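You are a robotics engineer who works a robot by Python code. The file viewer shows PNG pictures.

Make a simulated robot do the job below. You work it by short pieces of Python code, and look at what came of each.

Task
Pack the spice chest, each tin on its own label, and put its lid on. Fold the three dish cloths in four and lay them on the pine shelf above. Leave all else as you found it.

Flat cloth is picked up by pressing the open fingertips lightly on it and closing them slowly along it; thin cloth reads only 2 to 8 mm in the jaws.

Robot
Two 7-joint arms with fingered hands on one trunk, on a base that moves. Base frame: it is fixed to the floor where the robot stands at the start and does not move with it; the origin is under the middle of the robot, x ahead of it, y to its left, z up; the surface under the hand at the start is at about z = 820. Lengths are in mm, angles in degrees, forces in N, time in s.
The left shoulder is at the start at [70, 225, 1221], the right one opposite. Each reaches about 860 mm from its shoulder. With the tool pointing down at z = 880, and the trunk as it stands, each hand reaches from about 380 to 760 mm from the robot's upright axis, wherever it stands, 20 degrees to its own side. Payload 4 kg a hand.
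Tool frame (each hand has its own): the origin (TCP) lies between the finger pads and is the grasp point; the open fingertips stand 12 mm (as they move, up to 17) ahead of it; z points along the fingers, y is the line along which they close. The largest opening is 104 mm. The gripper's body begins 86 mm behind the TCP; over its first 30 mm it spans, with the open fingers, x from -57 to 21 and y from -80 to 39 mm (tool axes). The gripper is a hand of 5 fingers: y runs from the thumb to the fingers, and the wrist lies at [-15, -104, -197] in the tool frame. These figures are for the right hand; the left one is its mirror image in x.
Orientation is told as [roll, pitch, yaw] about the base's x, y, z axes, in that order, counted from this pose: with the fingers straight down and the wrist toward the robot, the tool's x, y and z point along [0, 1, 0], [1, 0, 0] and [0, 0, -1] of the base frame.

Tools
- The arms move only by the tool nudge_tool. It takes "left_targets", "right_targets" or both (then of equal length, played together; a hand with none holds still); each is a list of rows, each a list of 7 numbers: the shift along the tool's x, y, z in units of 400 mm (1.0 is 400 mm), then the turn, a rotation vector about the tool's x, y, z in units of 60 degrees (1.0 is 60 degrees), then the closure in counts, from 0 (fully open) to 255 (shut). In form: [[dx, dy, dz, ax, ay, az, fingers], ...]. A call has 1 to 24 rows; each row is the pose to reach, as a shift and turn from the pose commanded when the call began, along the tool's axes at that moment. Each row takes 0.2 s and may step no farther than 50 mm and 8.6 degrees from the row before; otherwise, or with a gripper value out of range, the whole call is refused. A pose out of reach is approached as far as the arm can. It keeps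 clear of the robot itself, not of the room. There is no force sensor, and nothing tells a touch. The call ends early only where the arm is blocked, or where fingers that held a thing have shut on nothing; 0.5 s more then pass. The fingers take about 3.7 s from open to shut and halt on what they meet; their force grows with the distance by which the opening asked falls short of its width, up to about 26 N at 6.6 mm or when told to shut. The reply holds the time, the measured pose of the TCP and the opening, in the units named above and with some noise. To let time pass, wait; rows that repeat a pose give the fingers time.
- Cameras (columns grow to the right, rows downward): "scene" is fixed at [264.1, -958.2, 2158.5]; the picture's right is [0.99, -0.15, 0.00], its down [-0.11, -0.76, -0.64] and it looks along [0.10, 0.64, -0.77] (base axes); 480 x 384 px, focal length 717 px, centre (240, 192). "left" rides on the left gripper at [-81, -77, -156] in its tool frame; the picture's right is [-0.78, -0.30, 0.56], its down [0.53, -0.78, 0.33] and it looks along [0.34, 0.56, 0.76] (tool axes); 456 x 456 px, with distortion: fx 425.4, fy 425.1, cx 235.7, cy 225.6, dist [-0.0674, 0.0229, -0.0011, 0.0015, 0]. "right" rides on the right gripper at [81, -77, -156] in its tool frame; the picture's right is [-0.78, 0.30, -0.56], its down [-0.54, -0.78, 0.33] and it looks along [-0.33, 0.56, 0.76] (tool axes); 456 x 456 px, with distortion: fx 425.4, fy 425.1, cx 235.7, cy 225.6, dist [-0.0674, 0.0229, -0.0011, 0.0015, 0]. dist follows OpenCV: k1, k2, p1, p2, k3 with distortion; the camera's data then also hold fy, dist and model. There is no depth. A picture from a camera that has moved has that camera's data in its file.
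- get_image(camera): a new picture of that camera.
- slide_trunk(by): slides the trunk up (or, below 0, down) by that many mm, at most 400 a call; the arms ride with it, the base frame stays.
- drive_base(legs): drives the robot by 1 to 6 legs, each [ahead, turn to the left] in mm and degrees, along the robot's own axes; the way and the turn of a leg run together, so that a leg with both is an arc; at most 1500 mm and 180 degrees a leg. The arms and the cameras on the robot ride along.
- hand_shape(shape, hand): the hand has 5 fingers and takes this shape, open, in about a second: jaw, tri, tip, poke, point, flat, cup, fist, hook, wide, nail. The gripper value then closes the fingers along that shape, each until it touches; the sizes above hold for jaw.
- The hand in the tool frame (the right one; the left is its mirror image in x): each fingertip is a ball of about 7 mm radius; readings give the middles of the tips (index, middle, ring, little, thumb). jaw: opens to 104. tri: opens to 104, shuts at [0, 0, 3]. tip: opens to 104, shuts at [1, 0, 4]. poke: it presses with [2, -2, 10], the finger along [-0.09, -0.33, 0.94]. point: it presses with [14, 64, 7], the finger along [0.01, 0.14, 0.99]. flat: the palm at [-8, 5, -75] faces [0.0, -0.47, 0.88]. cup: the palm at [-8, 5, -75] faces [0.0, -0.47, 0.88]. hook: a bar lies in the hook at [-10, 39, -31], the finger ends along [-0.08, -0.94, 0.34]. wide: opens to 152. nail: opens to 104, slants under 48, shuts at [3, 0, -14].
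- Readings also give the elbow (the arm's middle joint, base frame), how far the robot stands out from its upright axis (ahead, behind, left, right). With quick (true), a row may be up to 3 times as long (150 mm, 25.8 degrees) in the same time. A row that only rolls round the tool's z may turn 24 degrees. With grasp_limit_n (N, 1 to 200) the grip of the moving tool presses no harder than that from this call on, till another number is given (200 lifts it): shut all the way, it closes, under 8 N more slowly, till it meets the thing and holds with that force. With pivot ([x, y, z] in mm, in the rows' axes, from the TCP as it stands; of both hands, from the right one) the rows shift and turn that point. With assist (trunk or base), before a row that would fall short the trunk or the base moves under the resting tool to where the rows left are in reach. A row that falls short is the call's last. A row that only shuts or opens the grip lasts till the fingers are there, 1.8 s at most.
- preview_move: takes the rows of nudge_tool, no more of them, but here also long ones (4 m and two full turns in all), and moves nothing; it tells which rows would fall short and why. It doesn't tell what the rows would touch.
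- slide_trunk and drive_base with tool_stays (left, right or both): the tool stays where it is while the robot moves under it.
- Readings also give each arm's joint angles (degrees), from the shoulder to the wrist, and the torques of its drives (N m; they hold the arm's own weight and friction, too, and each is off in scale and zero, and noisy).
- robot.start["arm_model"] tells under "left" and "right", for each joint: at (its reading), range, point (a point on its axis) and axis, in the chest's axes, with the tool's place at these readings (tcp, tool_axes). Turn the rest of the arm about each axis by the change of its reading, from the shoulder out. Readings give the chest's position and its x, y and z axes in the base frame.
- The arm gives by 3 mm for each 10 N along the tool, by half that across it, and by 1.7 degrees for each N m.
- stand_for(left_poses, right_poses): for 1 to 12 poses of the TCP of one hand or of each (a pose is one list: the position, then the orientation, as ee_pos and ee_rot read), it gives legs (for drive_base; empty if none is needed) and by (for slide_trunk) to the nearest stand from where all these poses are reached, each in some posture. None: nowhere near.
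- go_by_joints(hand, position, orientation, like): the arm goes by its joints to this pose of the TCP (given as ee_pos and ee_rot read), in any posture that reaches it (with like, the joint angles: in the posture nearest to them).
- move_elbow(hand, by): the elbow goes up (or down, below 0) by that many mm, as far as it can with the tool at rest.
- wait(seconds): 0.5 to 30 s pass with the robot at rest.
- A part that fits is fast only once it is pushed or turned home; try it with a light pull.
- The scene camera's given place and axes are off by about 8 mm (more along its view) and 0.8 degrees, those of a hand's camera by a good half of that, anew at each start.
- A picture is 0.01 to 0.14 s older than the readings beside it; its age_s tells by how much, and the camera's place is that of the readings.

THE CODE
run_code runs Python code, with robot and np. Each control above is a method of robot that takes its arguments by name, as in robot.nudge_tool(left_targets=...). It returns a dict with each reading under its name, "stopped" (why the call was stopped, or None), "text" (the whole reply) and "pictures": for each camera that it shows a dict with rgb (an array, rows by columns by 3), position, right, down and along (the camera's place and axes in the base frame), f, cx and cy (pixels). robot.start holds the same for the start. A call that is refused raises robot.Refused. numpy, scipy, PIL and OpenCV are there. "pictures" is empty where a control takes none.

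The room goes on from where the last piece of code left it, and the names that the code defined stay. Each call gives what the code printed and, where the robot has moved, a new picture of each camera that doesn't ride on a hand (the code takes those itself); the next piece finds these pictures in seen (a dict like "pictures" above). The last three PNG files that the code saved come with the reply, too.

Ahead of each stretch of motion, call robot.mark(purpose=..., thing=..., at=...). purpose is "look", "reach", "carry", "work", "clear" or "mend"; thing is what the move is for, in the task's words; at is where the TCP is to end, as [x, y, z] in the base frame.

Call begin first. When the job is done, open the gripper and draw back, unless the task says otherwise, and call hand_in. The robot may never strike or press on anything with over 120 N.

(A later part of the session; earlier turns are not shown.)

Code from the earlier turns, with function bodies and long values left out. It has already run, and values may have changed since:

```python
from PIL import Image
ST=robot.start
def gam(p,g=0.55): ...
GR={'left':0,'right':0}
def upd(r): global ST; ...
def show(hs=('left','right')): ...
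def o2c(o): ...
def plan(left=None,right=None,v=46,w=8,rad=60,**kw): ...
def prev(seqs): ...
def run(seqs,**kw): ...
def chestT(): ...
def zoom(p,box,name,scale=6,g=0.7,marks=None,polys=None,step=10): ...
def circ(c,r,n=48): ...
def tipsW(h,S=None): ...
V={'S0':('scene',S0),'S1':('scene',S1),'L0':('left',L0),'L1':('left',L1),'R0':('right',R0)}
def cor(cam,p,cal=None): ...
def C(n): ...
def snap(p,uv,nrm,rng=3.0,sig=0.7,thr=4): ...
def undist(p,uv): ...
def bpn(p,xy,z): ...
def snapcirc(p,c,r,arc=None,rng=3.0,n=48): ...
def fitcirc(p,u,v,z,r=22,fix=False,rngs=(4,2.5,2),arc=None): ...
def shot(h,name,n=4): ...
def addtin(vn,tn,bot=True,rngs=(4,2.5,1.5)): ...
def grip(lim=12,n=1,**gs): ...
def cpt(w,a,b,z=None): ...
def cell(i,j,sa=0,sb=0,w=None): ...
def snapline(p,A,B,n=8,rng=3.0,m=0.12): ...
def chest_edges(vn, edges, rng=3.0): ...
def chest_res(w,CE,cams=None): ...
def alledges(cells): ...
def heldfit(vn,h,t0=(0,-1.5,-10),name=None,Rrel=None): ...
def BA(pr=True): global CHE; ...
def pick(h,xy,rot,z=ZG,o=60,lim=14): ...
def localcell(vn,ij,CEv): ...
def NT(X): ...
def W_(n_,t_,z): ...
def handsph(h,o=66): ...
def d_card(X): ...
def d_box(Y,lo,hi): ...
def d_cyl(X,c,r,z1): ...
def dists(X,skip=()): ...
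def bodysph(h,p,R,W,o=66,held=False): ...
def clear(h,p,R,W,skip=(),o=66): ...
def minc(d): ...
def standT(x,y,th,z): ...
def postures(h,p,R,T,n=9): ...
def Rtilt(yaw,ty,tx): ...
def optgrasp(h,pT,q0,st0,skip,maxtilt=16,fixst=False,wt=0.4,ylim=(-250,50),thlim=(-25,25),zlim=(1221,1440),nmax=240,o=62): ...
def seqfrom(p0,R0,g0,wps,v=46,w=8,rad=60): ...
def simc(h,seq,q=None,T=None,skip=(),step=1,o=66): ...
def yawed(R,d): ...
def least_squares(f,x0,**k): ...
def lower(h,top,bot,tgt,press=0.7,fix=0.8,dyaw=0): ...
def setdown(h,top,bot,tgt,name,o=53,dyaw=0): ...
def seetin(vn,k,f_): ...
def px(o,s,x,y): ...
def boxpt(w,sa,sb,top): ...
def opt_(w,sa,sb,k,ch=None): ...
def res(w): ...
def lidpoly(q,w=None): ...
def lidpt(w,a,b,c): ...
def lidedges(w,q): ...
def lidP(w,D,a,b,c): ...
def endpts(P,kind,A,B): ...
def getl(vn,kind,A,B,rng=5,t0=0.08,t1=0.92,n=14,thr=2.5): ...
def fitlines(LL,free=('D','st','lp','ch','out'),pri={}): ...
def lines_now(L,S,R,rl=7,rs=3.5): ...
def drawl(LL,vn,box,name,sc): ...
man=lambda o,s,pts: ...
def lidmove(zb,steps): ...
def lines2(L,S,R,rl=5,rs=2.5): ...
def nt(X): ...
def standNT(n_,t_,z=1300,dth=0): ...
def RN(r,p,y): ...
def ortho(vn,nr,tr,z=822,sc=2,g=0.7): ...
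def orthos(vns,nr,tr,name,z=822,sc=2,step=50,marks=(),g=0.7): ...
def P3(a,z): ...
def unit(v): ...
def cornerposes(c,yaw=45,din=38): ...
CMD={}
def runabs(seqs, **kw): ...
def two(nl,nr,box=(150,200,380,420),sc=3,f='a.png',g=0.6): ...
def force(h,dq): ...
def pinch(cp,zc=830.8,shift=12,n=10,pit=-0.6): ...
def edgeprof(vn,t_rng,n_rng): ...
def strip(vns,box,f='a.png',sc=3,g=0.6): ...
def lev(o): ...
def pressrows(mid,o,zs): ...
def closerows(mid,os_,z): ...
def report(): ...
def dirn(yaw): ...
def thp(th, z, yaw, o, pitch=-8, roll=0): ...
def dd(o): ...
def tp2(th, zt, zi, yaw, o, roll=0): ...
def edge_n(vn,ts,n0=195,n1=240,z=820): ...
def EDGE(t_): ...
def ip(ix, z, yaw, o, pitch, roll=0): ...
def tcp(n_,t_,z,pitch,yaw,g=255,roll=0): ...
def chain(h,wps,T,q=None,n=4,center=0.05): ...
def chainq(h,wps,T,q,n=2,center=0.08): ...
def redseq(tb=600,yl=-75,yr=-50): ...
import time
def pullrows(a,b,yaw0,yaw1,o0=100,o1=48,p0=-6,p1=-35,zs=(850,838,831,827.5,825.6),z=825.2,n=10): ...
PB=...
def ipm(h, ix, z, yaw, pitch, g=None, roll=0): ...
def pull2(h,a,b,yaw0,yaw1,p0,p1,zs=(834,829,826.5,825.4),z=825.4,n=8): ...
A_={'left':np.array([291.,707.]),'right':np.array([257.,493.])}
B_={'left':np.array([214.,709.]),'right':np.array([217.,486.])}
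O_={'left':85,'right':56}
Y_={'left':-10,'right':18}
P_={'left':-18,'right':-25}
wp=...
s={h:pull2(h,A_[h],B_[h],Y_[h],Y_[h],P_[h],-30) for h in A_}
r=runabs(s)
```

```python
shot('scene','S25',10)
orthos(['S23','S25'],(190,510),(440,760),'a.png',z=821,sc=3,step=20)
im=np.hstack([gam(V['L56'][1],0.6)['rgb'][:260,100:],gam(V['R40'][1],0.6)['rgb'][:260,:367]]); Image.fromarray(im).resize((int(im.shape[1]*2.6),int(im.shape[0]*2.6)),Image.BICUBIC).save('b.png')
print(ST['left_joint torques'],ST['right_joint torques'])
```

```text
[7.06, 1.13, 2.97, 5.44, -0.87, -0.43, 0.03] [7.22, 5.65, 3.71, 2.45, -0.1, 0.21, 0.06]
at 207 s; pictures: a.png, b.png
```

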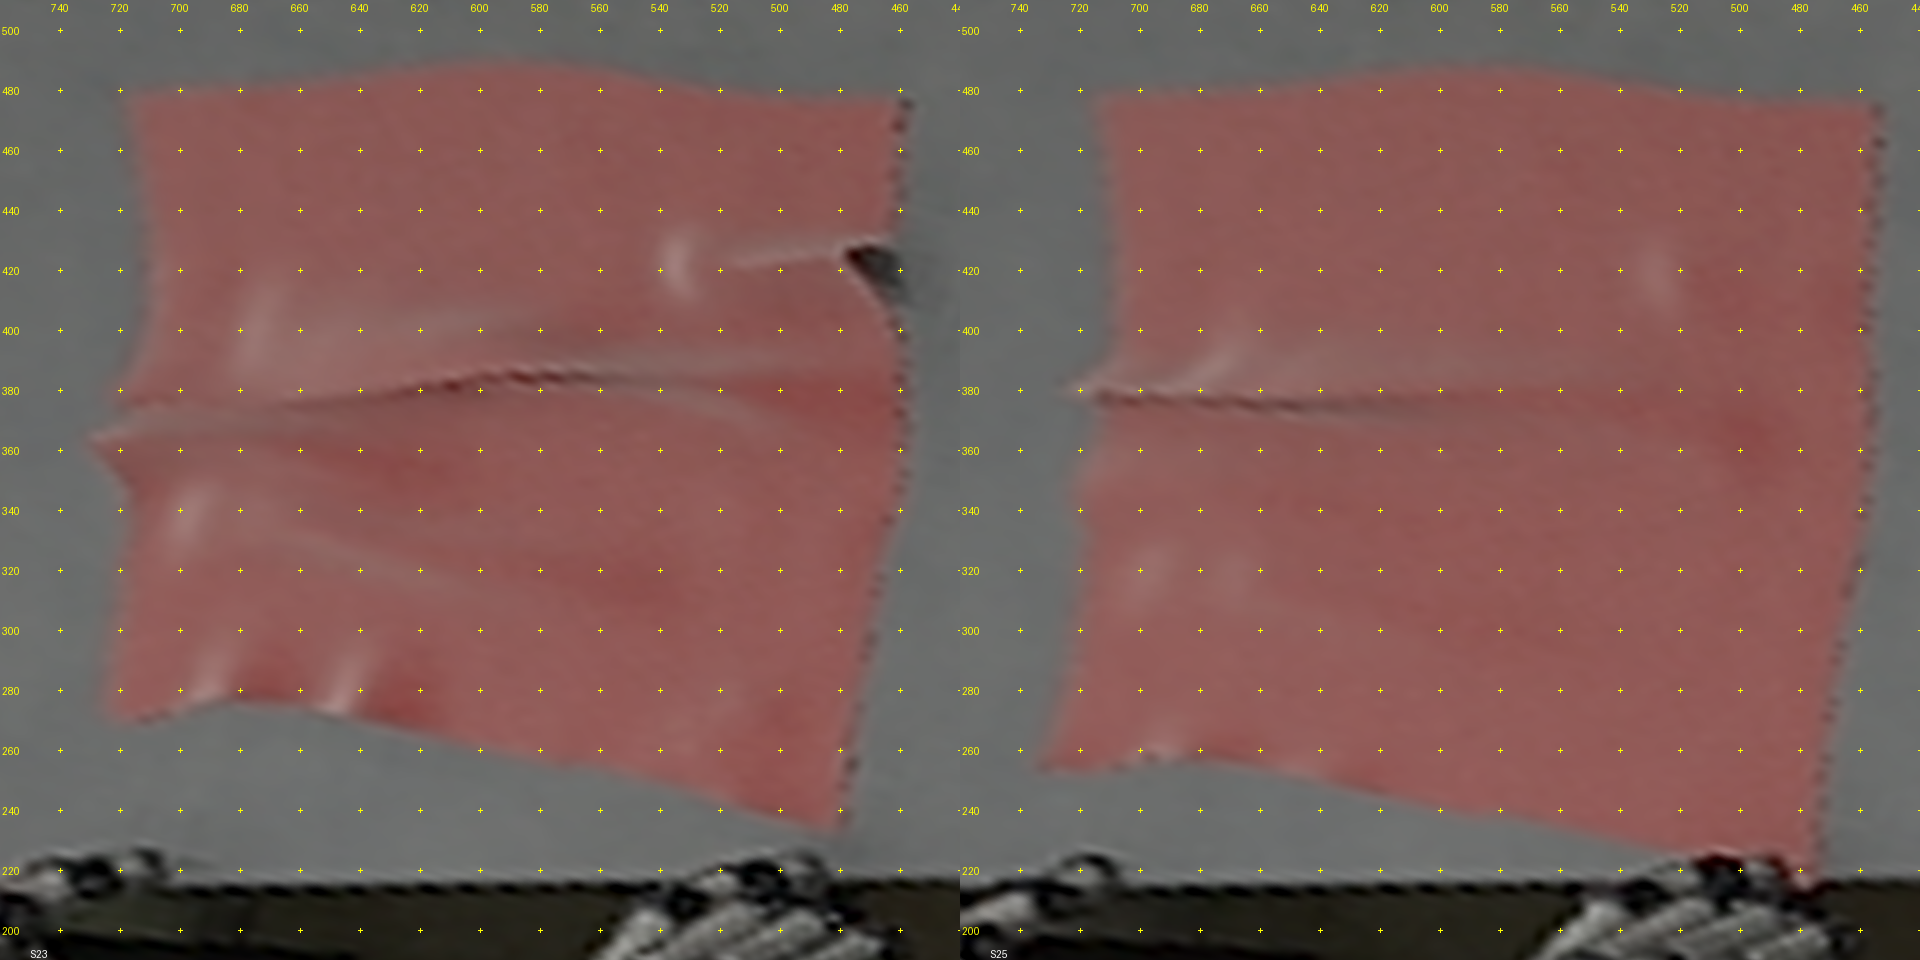

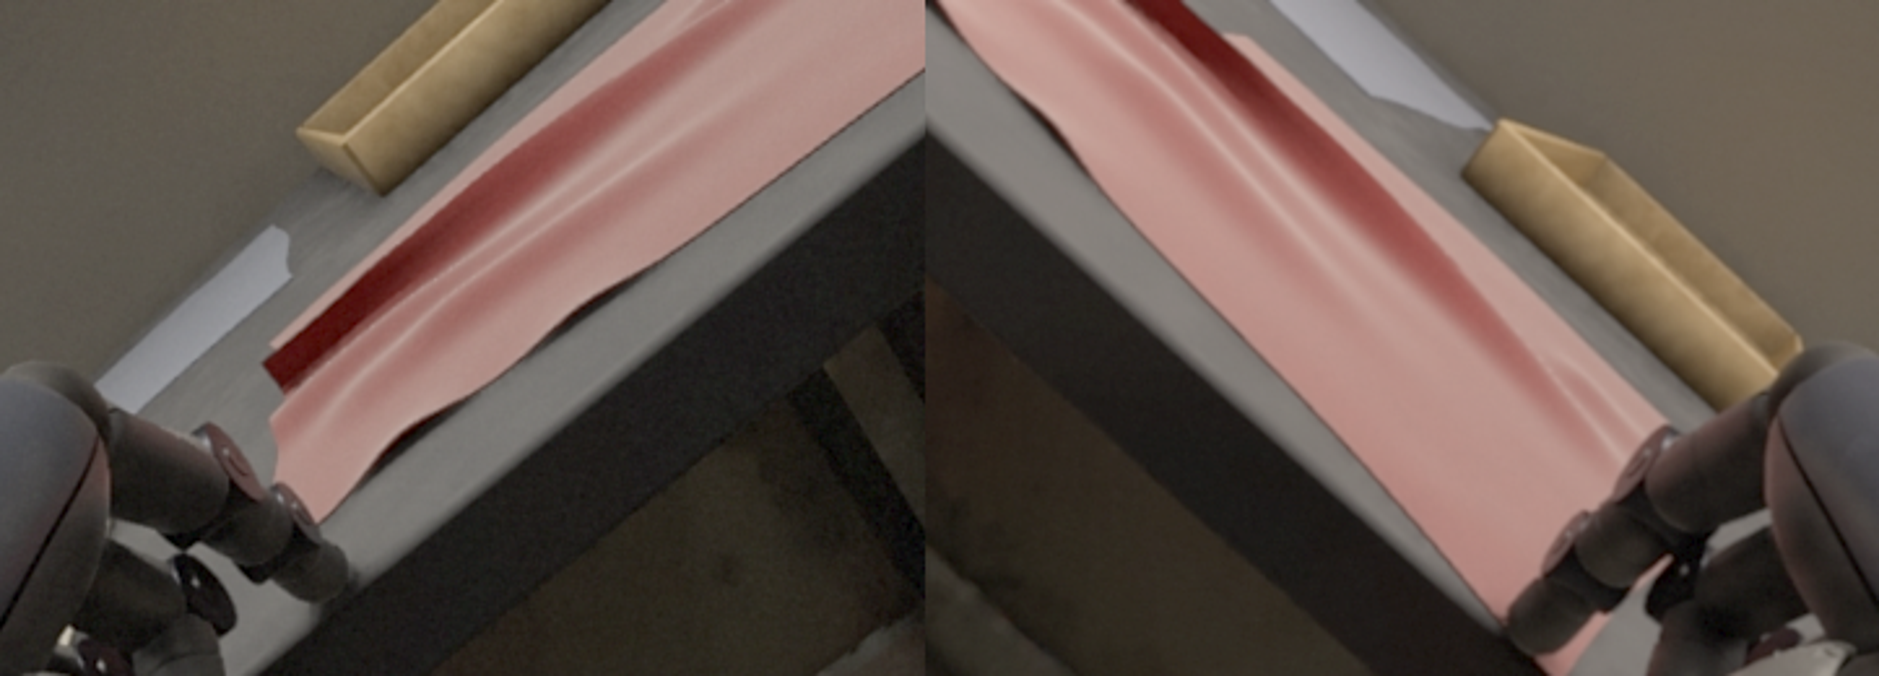

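```python
def fp(ix,z,yaw,o,pitch,roll=0):
    # TCP pose with the middle of the finger tips at ix, height z (tri)
    R=RN(roll,pitch,yaw); return (P3(ix,z)-R@np.array([0,dd(o)/2,3.8 if o<80 else 3.2]),R,o2c(o))
CMD.clear()
FS={'left':(np.array([389.,687.]),-10),'right':(np.array([373.,479.]),12)}
wp={}
for h,(p,y) in FS.items():
    i0=NT(tipsW(h))[0]; o=O_[h]
    wp[h]=[ip(i0[:2]+[-3,0],860 if h=='right' else 868,Y_[h],o,-22)+(15,),ip((280,p[1]+(10 if h=='left' else 0)),885,y,o+(100-o)*0.6,-5)+(30,),fp(p,868,y,100,1.5)]
s=plan(**wp,v=36,w=7); print(prev(s),len(s['left']))
for h in s: print(h,[NT(p+R@[0,-dd(104*(1-g/255))/2,2.5])[0,[0,2]].round().tolist() for p,R,g in s[h]])
robot.mark(purpose='reach',thing='red dish cloth',at=[round(float(x)) for x in wp['right'][-1][0]])
t0=time.time(); r=run(s); print(time.time()-t0); show()
if not r['stopped']:
    for h in ('left','right'): r=upd(robot.hand_shape(shape='tri',hand=h)); GR[h]=0
    show()
    for h in s: print(h,ST[h+'_fingertips'],NT(tipsW(h)[[0,1,4]]).round(1).tolist())
shot('left','L57',3); shot('right','R41',3)
orthos(['L57','R41'],(200,510),(430,760),'a.png',z=821,sc=2.8,step=20)
```

```text
every row is in reach 12
left [[125.0, 787.0], [121.0, 808.0], [123.0, 832.0], [137.0, 846.0], [152.0, 859.0], [172.0, 870.0], [196.0, 874.0], [219.0, 874.0], [243.0, 873.0], [260.0, 872.0], [270.0, 872.0], [274.0, 872.0]]
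right [[155.0, 805.0], [151.0, 828.0], [156.0, 843.0], [163.0, 851.0], [170.0, 859.0], [179.0, 867.0], [191.0, 872.0], [208.0, 875.0], [230.0, 873.0], [246.0, 872.0], [255.0, 872.0], [259.0, 872.0]]
5.121727228164673
left [194.8, 746.8, 873.1] [-0.3, 1.2, 0.8] open 96.3 q [50, 41, -82, 106, 20, -77, 88] elb [23.0, 1058.0, 1132.9]
right [222.5, 517.8, 871.6] [0.1, 1.4, 22.7] open 92.4 q [70, 25, -101, 78, 56, -35, 33] elb [-87.0, 287.0, 1193.0]
base [-343.5, 714.8, -14.3] chest [-347.0, 713.1, 1299.7] t 209.8
left [194.7, 746.8, 872.9] [-0.2, 1.2, 0.8] open 97.4 q [50, 41, -82, 106, 20, -77, 88] elb [23.0, 1057.0, 1133.0]
right [222.8, 517.9, 871.2] [0.1, 1.4, 22.7] open 93.8 q [70, 25, -101, 78, 56, -35, 33] elb [-87.0, 287.0, 1193.0]
base [-343.5, 714.8, -14.3] chest [-346.8, 713.1, 1299.7] t 211.8
left [[-9.0, 56.9, 4.0], [8.2, 59.4, 3.8], [25.2, -7.5, -55.7], [35.9, -8.2, -61.9], [-0.3, -60.5, 0.7]] [[386.0, 678.1, 867.7], [391.5, 694.6, 867.8], [272.0, 707.1, 873.5]]
right [[8.9, 58.3, 2.7], [-8.6, 53.7, 3.7], [-25.0, -7.4, -55.2], [-36.2, -7.7, -62.2], [-0.3, -59.6, 1.5]] [[371.4, 487.5, 867.1], [370.4, 469.4, 866.2], [257.9, 454.2, 871.2]]
at 213 s; pictures: scene, a.png
```

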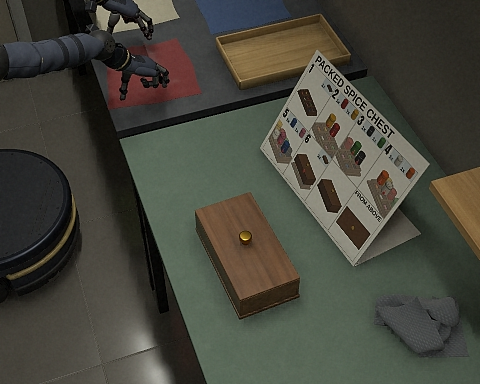

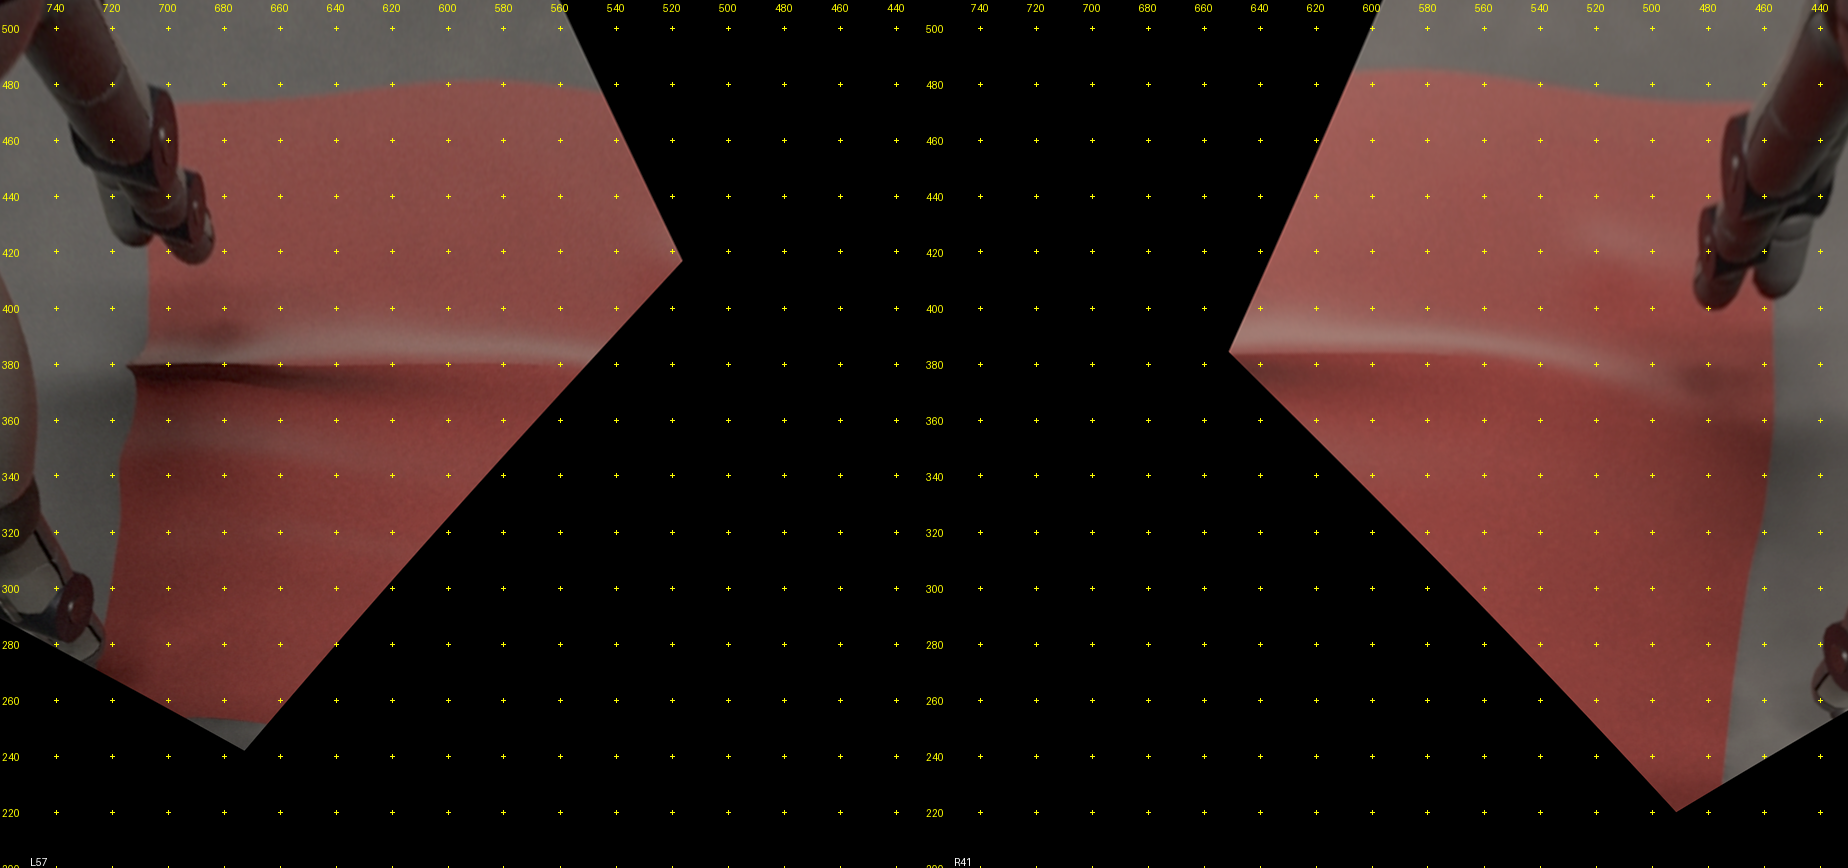

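```python
def fpm(ix,z,yaw,pitch,ft=(0,58.5,3.4),g=0,roll=0):
    R=RN(roll,pitch,yaw); return (P3(ix,z)-R@np.array(ft),R,g)
FS={'left':(np.array([388.,687.]),-10),'right':(np.array([375.,479.]),12)}
CMD.clear(); tq={h:np.array(ST[h+'_joint torques']) for h in FS}
s={h:[fpm(p,z,y,1.5) for z in (858,843,833,828,825)] for h,(p,y) in FS.items()}
robot.mark(purpose='work',thing='red dish cloth',at=[round(float(x)) for x in fpm(FS['right'][0]-[35,0],825,12,1.5)[0]])
for h,(p,y) in FS.items(): s[h]+=[fpm(p-[d,0],825,y,1.5) for d in (2,6,10,14,18,21)]
r=runabs(s); report()
for h in s: print(h,NT(tipsW(h)[[0,1,4]]).round(1).tolist(),CMD[h][0].round(1))
shot('left','L58',3); shot('right','R42',3); shot('scene','S26',6)
orthos(['L58','R42'],(200,510),(430,760),'a.png',z=821,sc=2.8,step=20)
two('L58','R42',box=(100,60,456,456),sc=2,f='b.png')
```

```text
left [173.5, 743.1, 831.3] 95.8 [-7.3, 58.3, 3.1] [0.1, -58.6, 2.1] [3.8 0.3 2.9]
right [206.7, 516.0, 832.9] 95.2 [9.4, 58.7, 3.3] [-0.1, -59.5, 1.8] [6.4 1.4 4.2]
left [[366.2, 680.0, 826.9], [370.5, 695.5, 826.6], [252.4, 707.4, 830.5]] [172.9 742.9 829.9]
right [[355.5, 489.3, 829.0], [361.7, 471.9, 828.7], [241.8, 455.5, 831.7]] [203.8 514.4 829.9]
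at 218 s; pictures: scene, a.png, b.png
```

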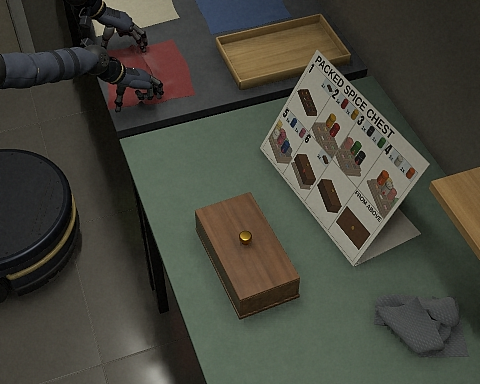

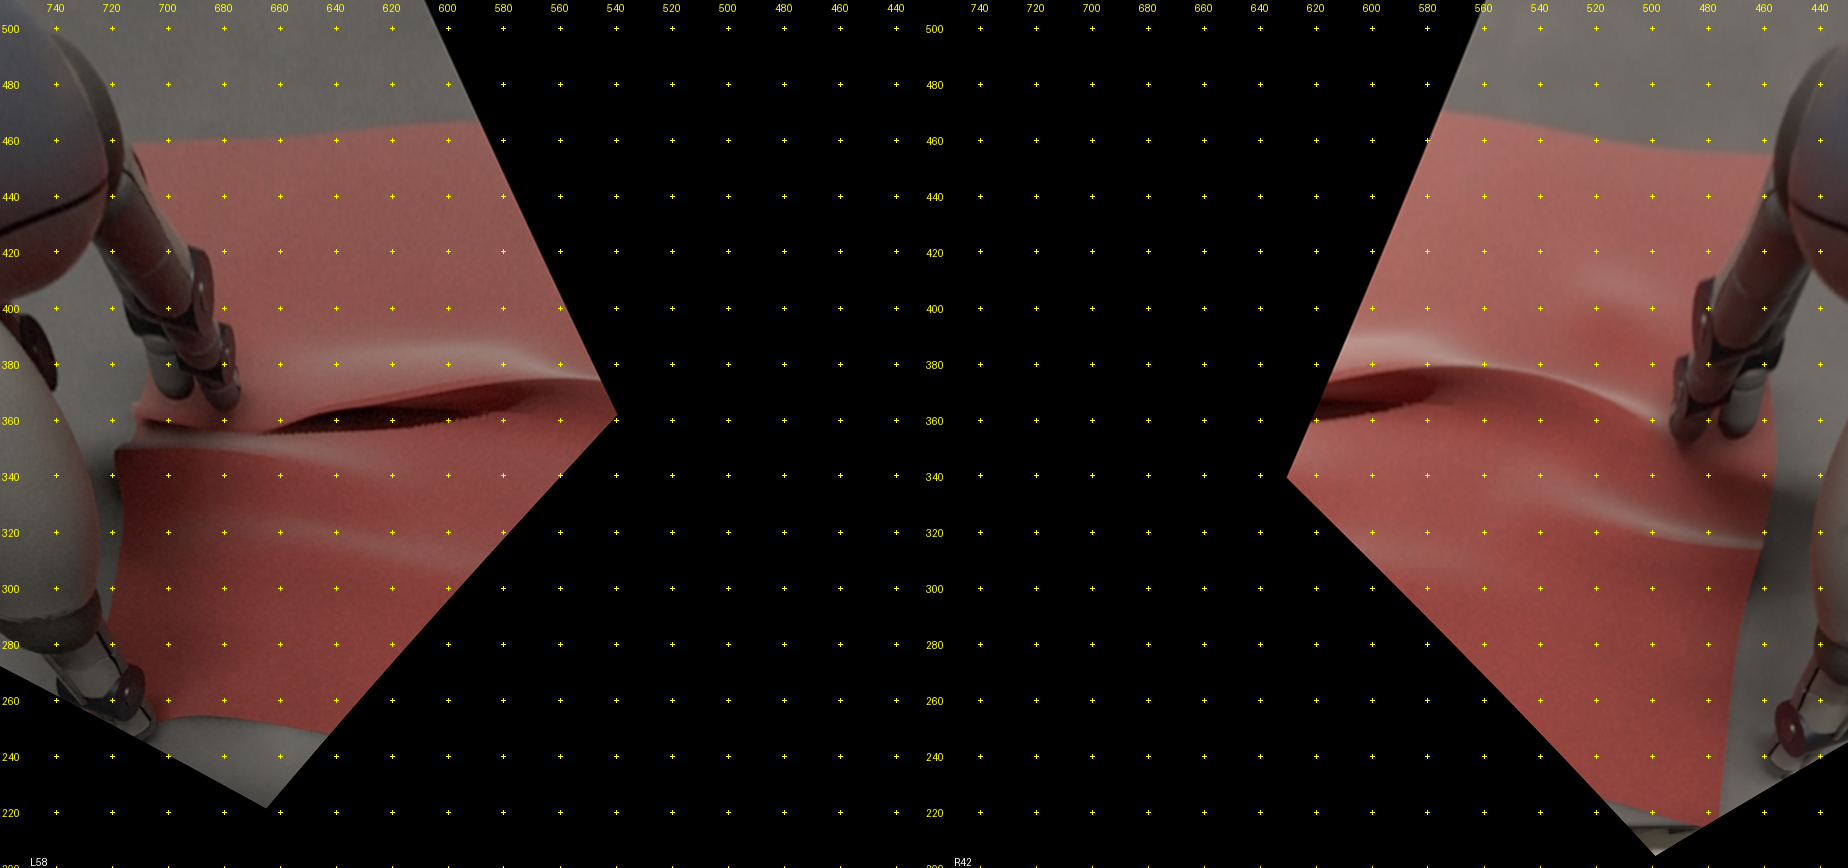

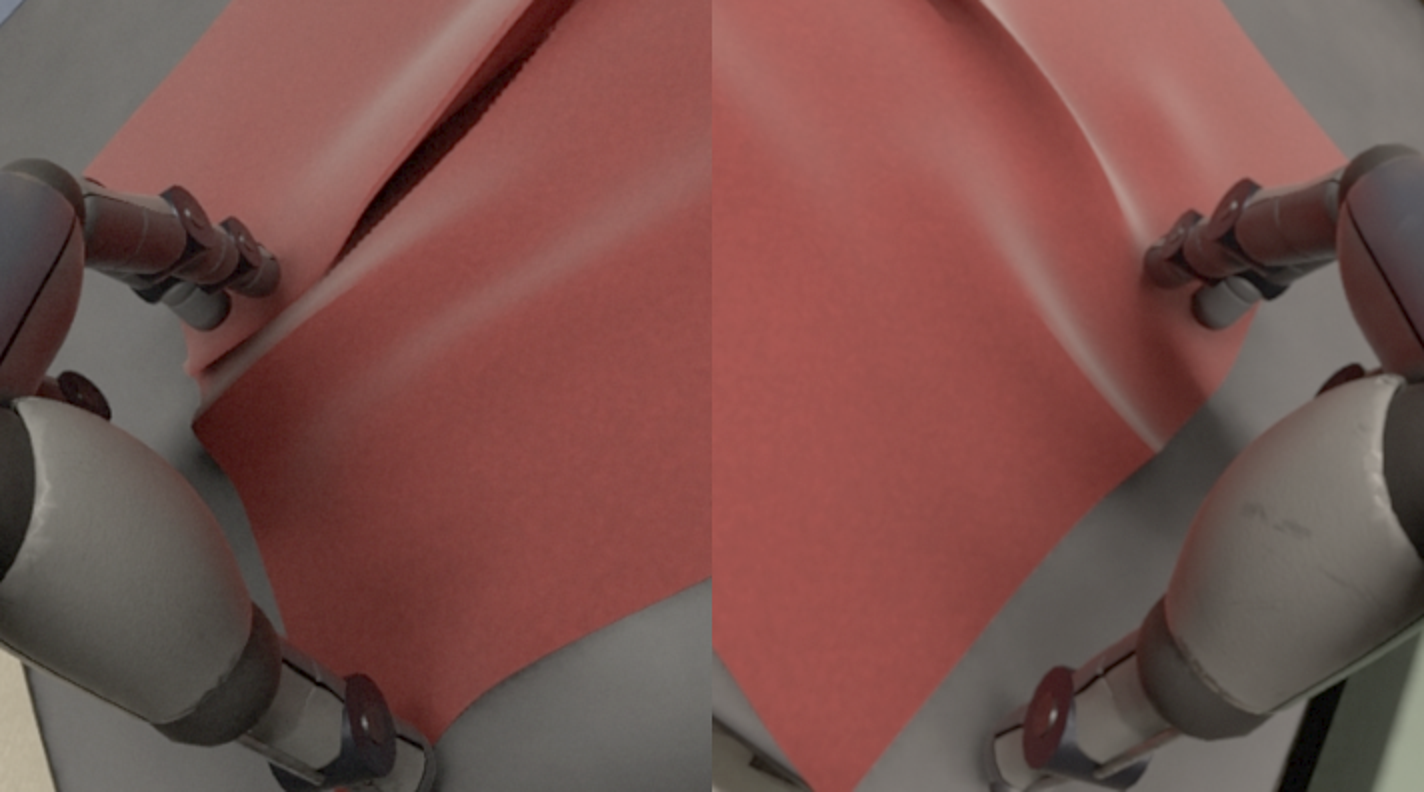

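```python
DR={'left':32,'right':48}; ZD={'left':825.2,'right':826.2}
s={h:[fpm(p-[21+(DR[h]-21)*f,0],ZD[h],y,1.5) for f in (0.12,0.32,0.52,0.72,0.9,1)] for h,(p,y) in FS.items()}
r=runabs(s); report()
for h in s: print(h,NT(tipsW(h)[[0,1,4]]).round(1).tolist(),CMD[h][0].round(1))
shot('left','L59',3); shot('right','R43',3); shot('scene','S27',6)
orthos(['L59','R43'],(200,510),(430,760),'a.png',z=821,sc=2.8,step=20)
two('L59','R43',box=(100,60,456,456),sc=2,f='b.png')
zoom(V['S27'][1],(80,10,220,120),'c.png',scale=8,g=0.6,step=0)
```

```text
left [163.1, 741.1, 831.6] 96.0 [-8.8, 57.8, 2.7] [0.1, -58.6, 2.1] [3.8 0.5 3. ]
right [179.1, 510.2, 833.4] 95.2 [9.4, 58.7, 3.3] [-0.1, -59.5, 1.8] [6.5 1.3 2.6]
left [[354.9, 678.6, 827.6], [360.3, 695.5, 826.8], [241.8, 707.4, 830.8]] [162.1 740.8 830.1]
right [[327.2, 488.8, 829.1], [332.9, 470.8, 828.2], [213.6, 455.0, 832.6]] [177.3 509.3 831.1]
at 224 s; pictures: scene, a.png, b.png, c.png
```

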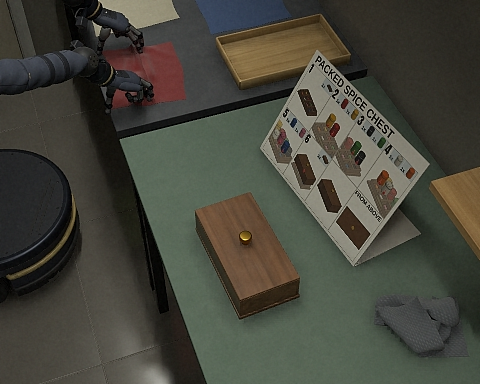

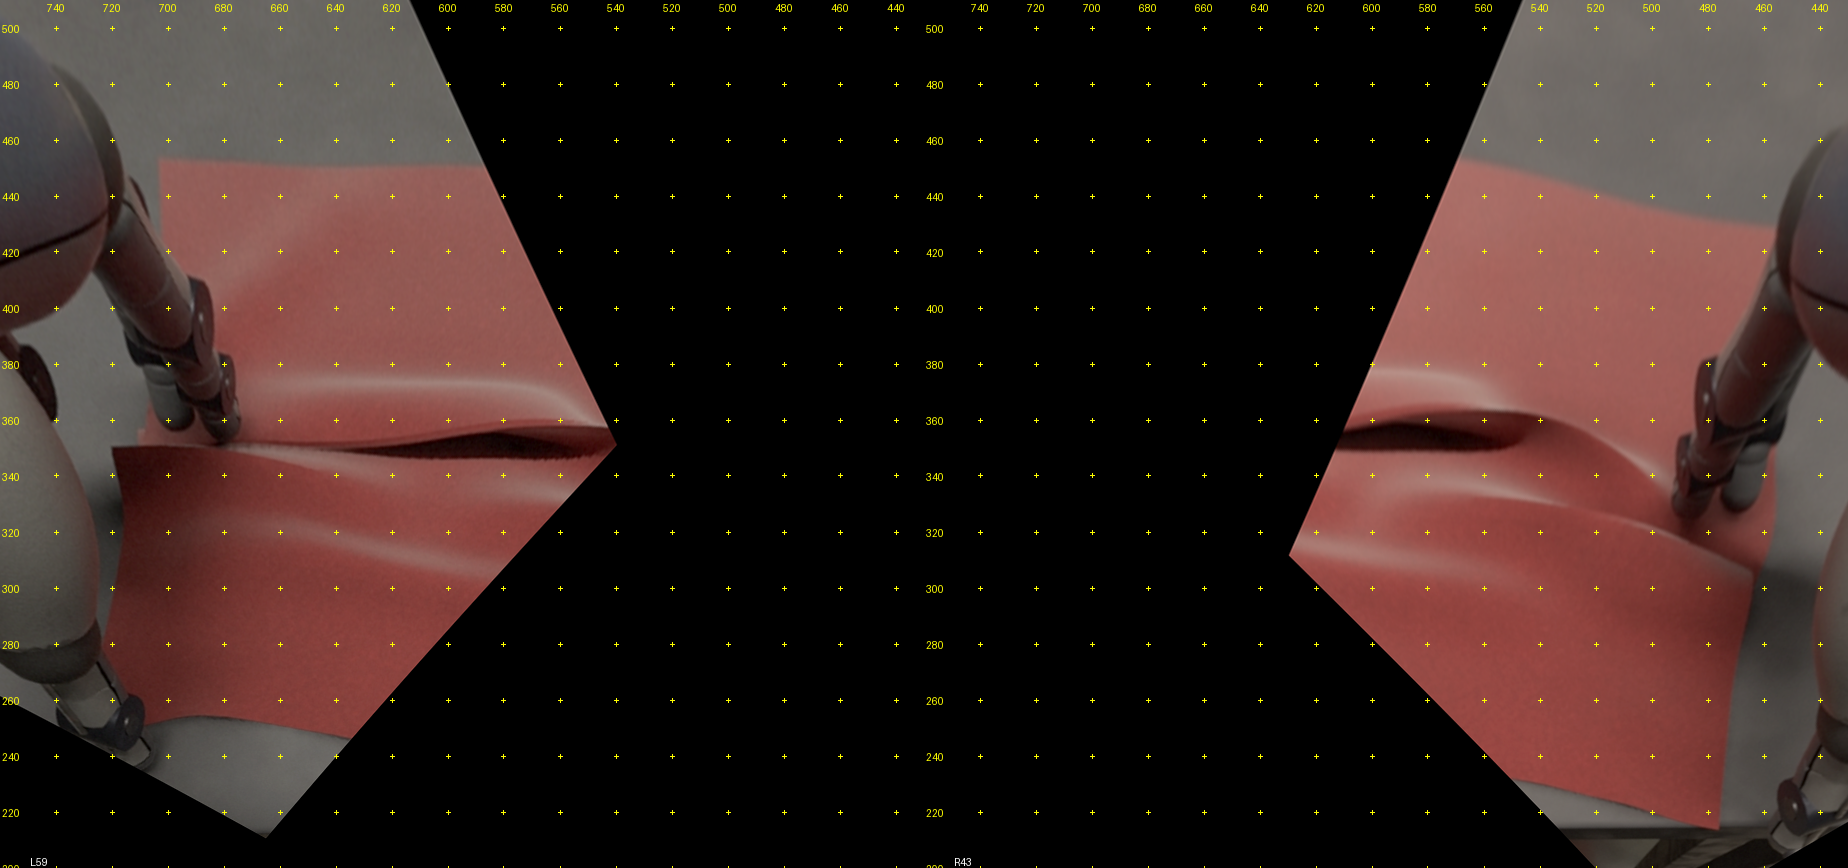

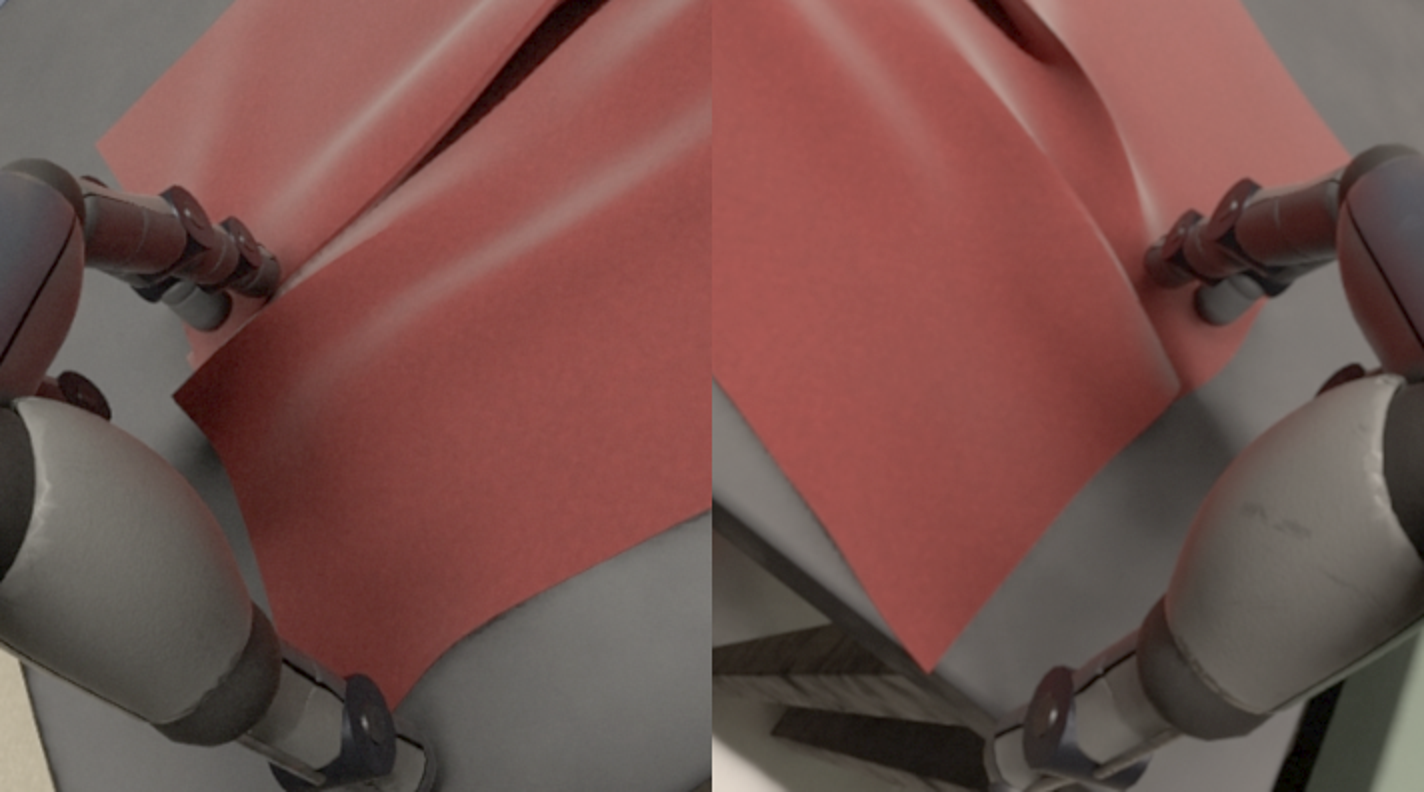

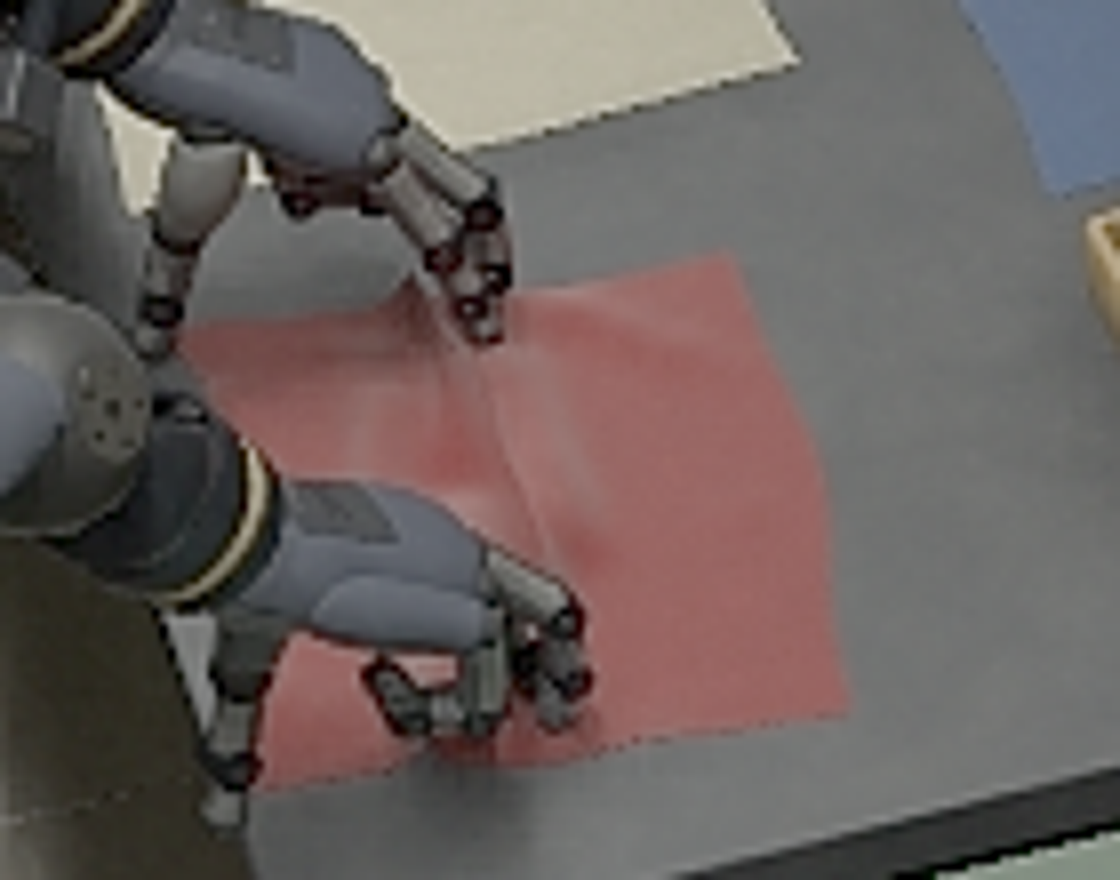

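```python
def fpo(ix,z,yaw,o,pitch=0,roll=0):
    R=RN(roll,pitch,yaw); return (P3(ix,z)-R@np.array([0,o/2+7,3.6]),R,o2c(o))
FE={'left':(np.array([358.,687.]),-10),'right':(np.array([331.,478.]),12)}
s={h:[fpo(p,830.8,y,104,0.7)]+[fpo(p,831,y,o,0.3) for o in np.arange(99,24,-5.3)] for h,(p,y) in FE.items()}
robot.mark(purpose='reach',thing='red dish cloth',at=[round(float(x)) for x in fpo(FE['right'][0],831,12,0)[0]])
r=runabs(s); report()
for h in s: print(h,NT(tipsW(h)[[0,1,4]]).round(1).tolist(),CMD[h][0].round(1))
shot('left','L60',1); shot('right','R44',1); shot('scene','S28',2)
orthos(['L60','R44'],(200,510),(430,760),'a.png',z=821,sc=2.8,step=20)
two('L60','R44',box=(100,60,456,456),sc=2,f='b.png')
zoom(V['S28'][1],(80,10,220,120),'c.png',scale=8,g=0.6,step=0)
```

```text
left [203.2, 741.5, 834.2] 25.8 [-8.2, 18.6, 2.8] [-0.2, -15.0, 2.0] [ 0.3  0.3 -0.2]
right [217.3, 523.8, 834.2] 24.9 [8.4, 14.9, 2.8] [0.5, -15.6, 1.8] [ 0.4 -0.5 -0.2]
left [[355.9, 678.8, 831.2], [359.0, 696.0, 830.7], [324.2, 692.5, 832.3]] [203.1 741.8 834.7]
right [[324.7, 484.9, 831.2], [329.3, 468.7, 831.8], [296.5, 470.9, 832.6]] [217.4 524.2 834.7]
at 229 s; pictures: scene, a.png, b.png, c.png
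```

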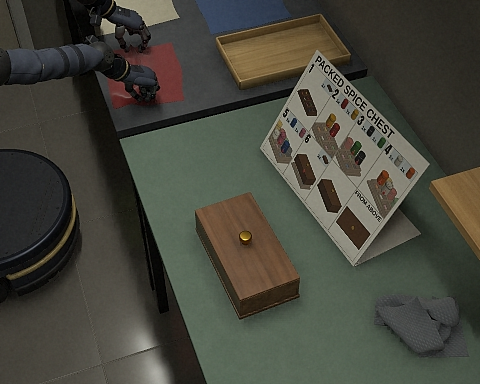

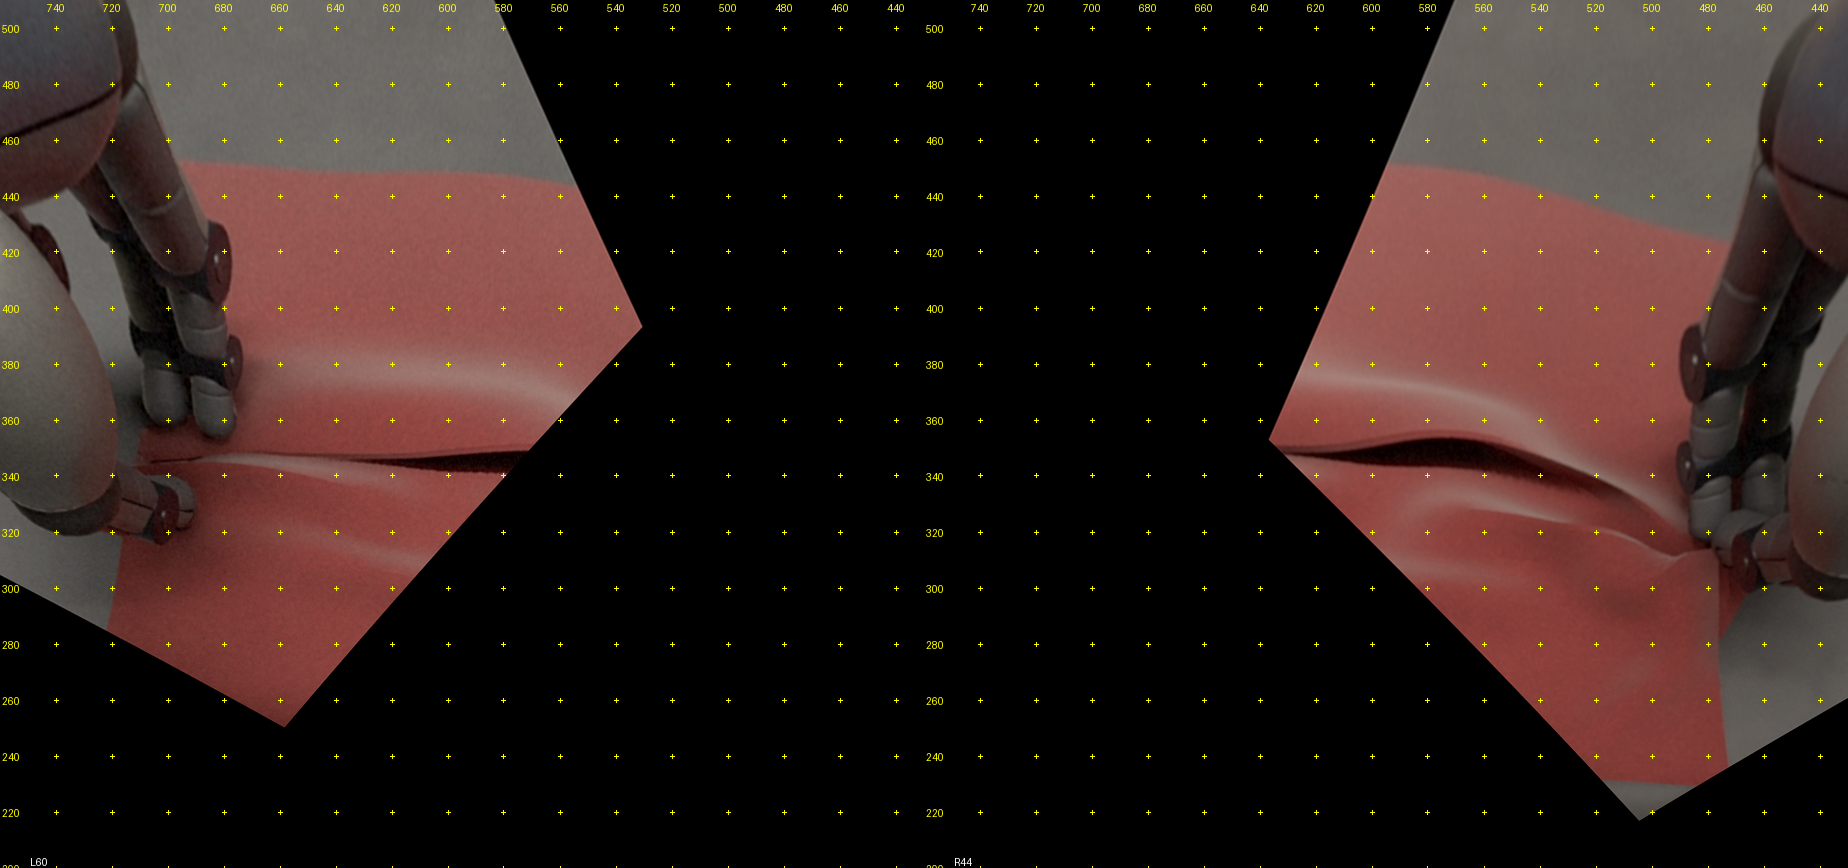

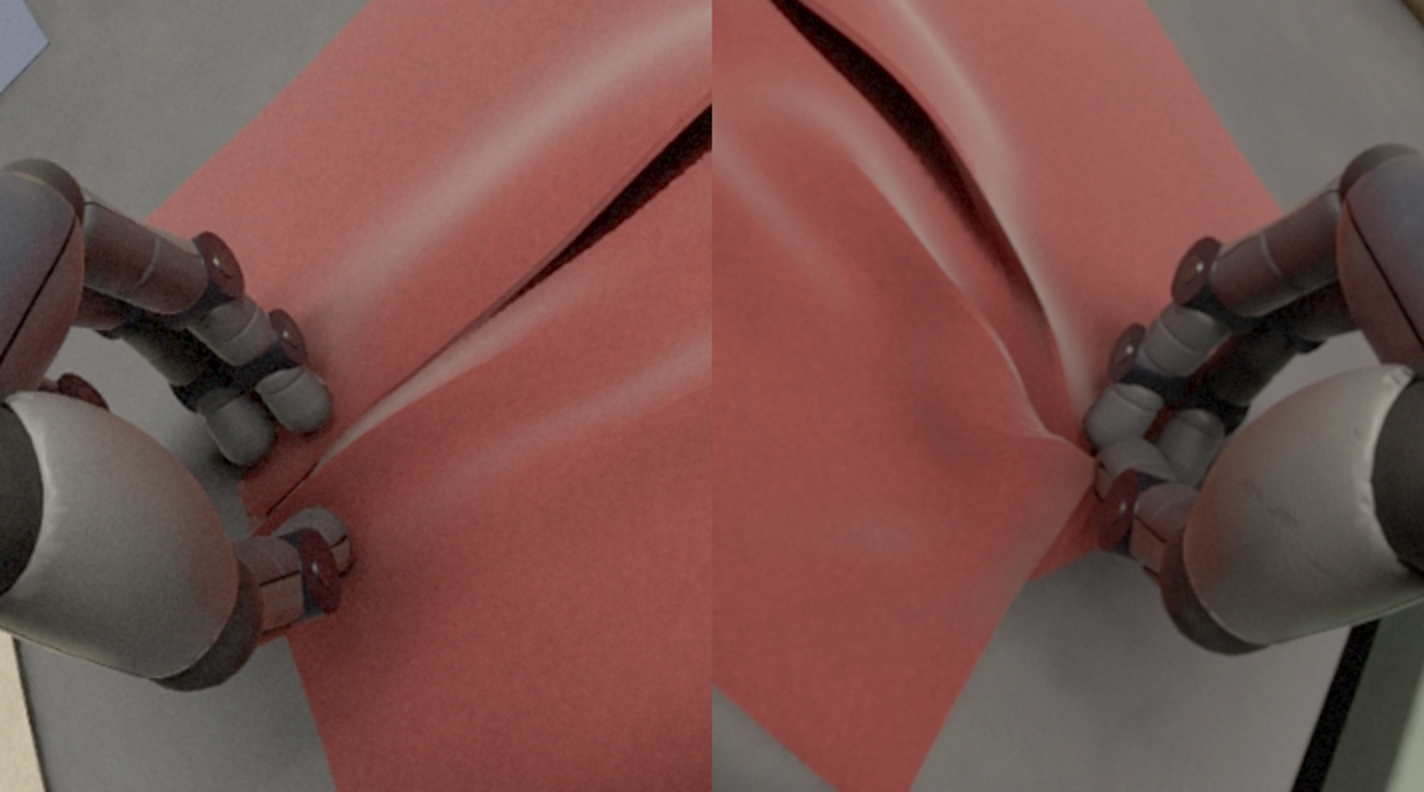

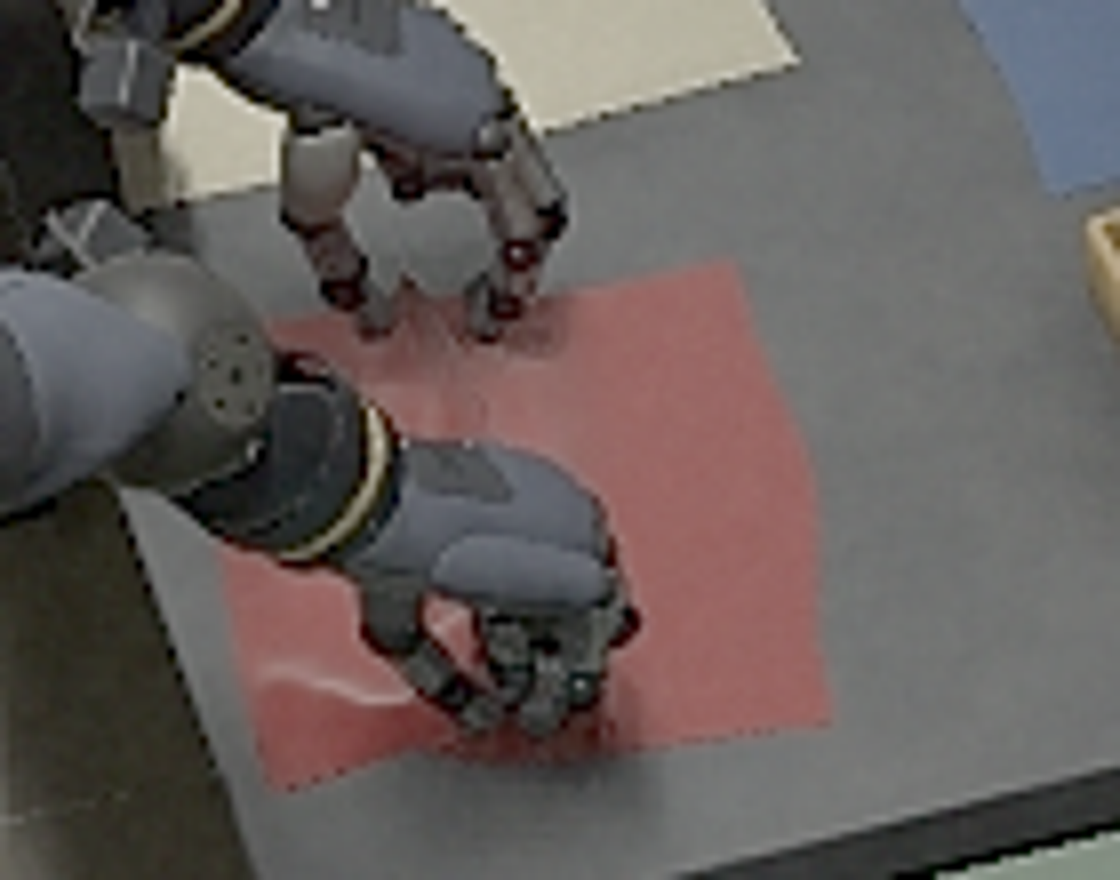

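```python
def tipsnow(h):
    r=robot.preview_move(**{h+'_targets':[[0,0,0,0,0,0,GR[h]]]}); k=[k for k in r if 'fingertips' in k and k.startswith(h)][0]; return NT(np.array(r[k],float))
for h in ('left','right'): print(h,tipsnow(h)[[0,1,4]].round(1).tolist())
shot('left','L61',6); shot('right','R45',6); shot('scene','S29',10)
two('L61','R45',box=(170,170,400,400),sc=4,f='a.png')
zoom(V['S29'][1],(100,30,200,120),'b.png',scale=12,g=0.6,step=0)
```

```text
left [[355.9, 678.2, 831.0], [359.1, 694.9, 831.0], [319.1, 693.4, 832.0]]
right [[318.6, 483.7, 832.0], [322.5, 466.7, 832.0], [304.4, 473.2, 835.0]]
at 229 s; pictures: scene, a.png, b.png
```

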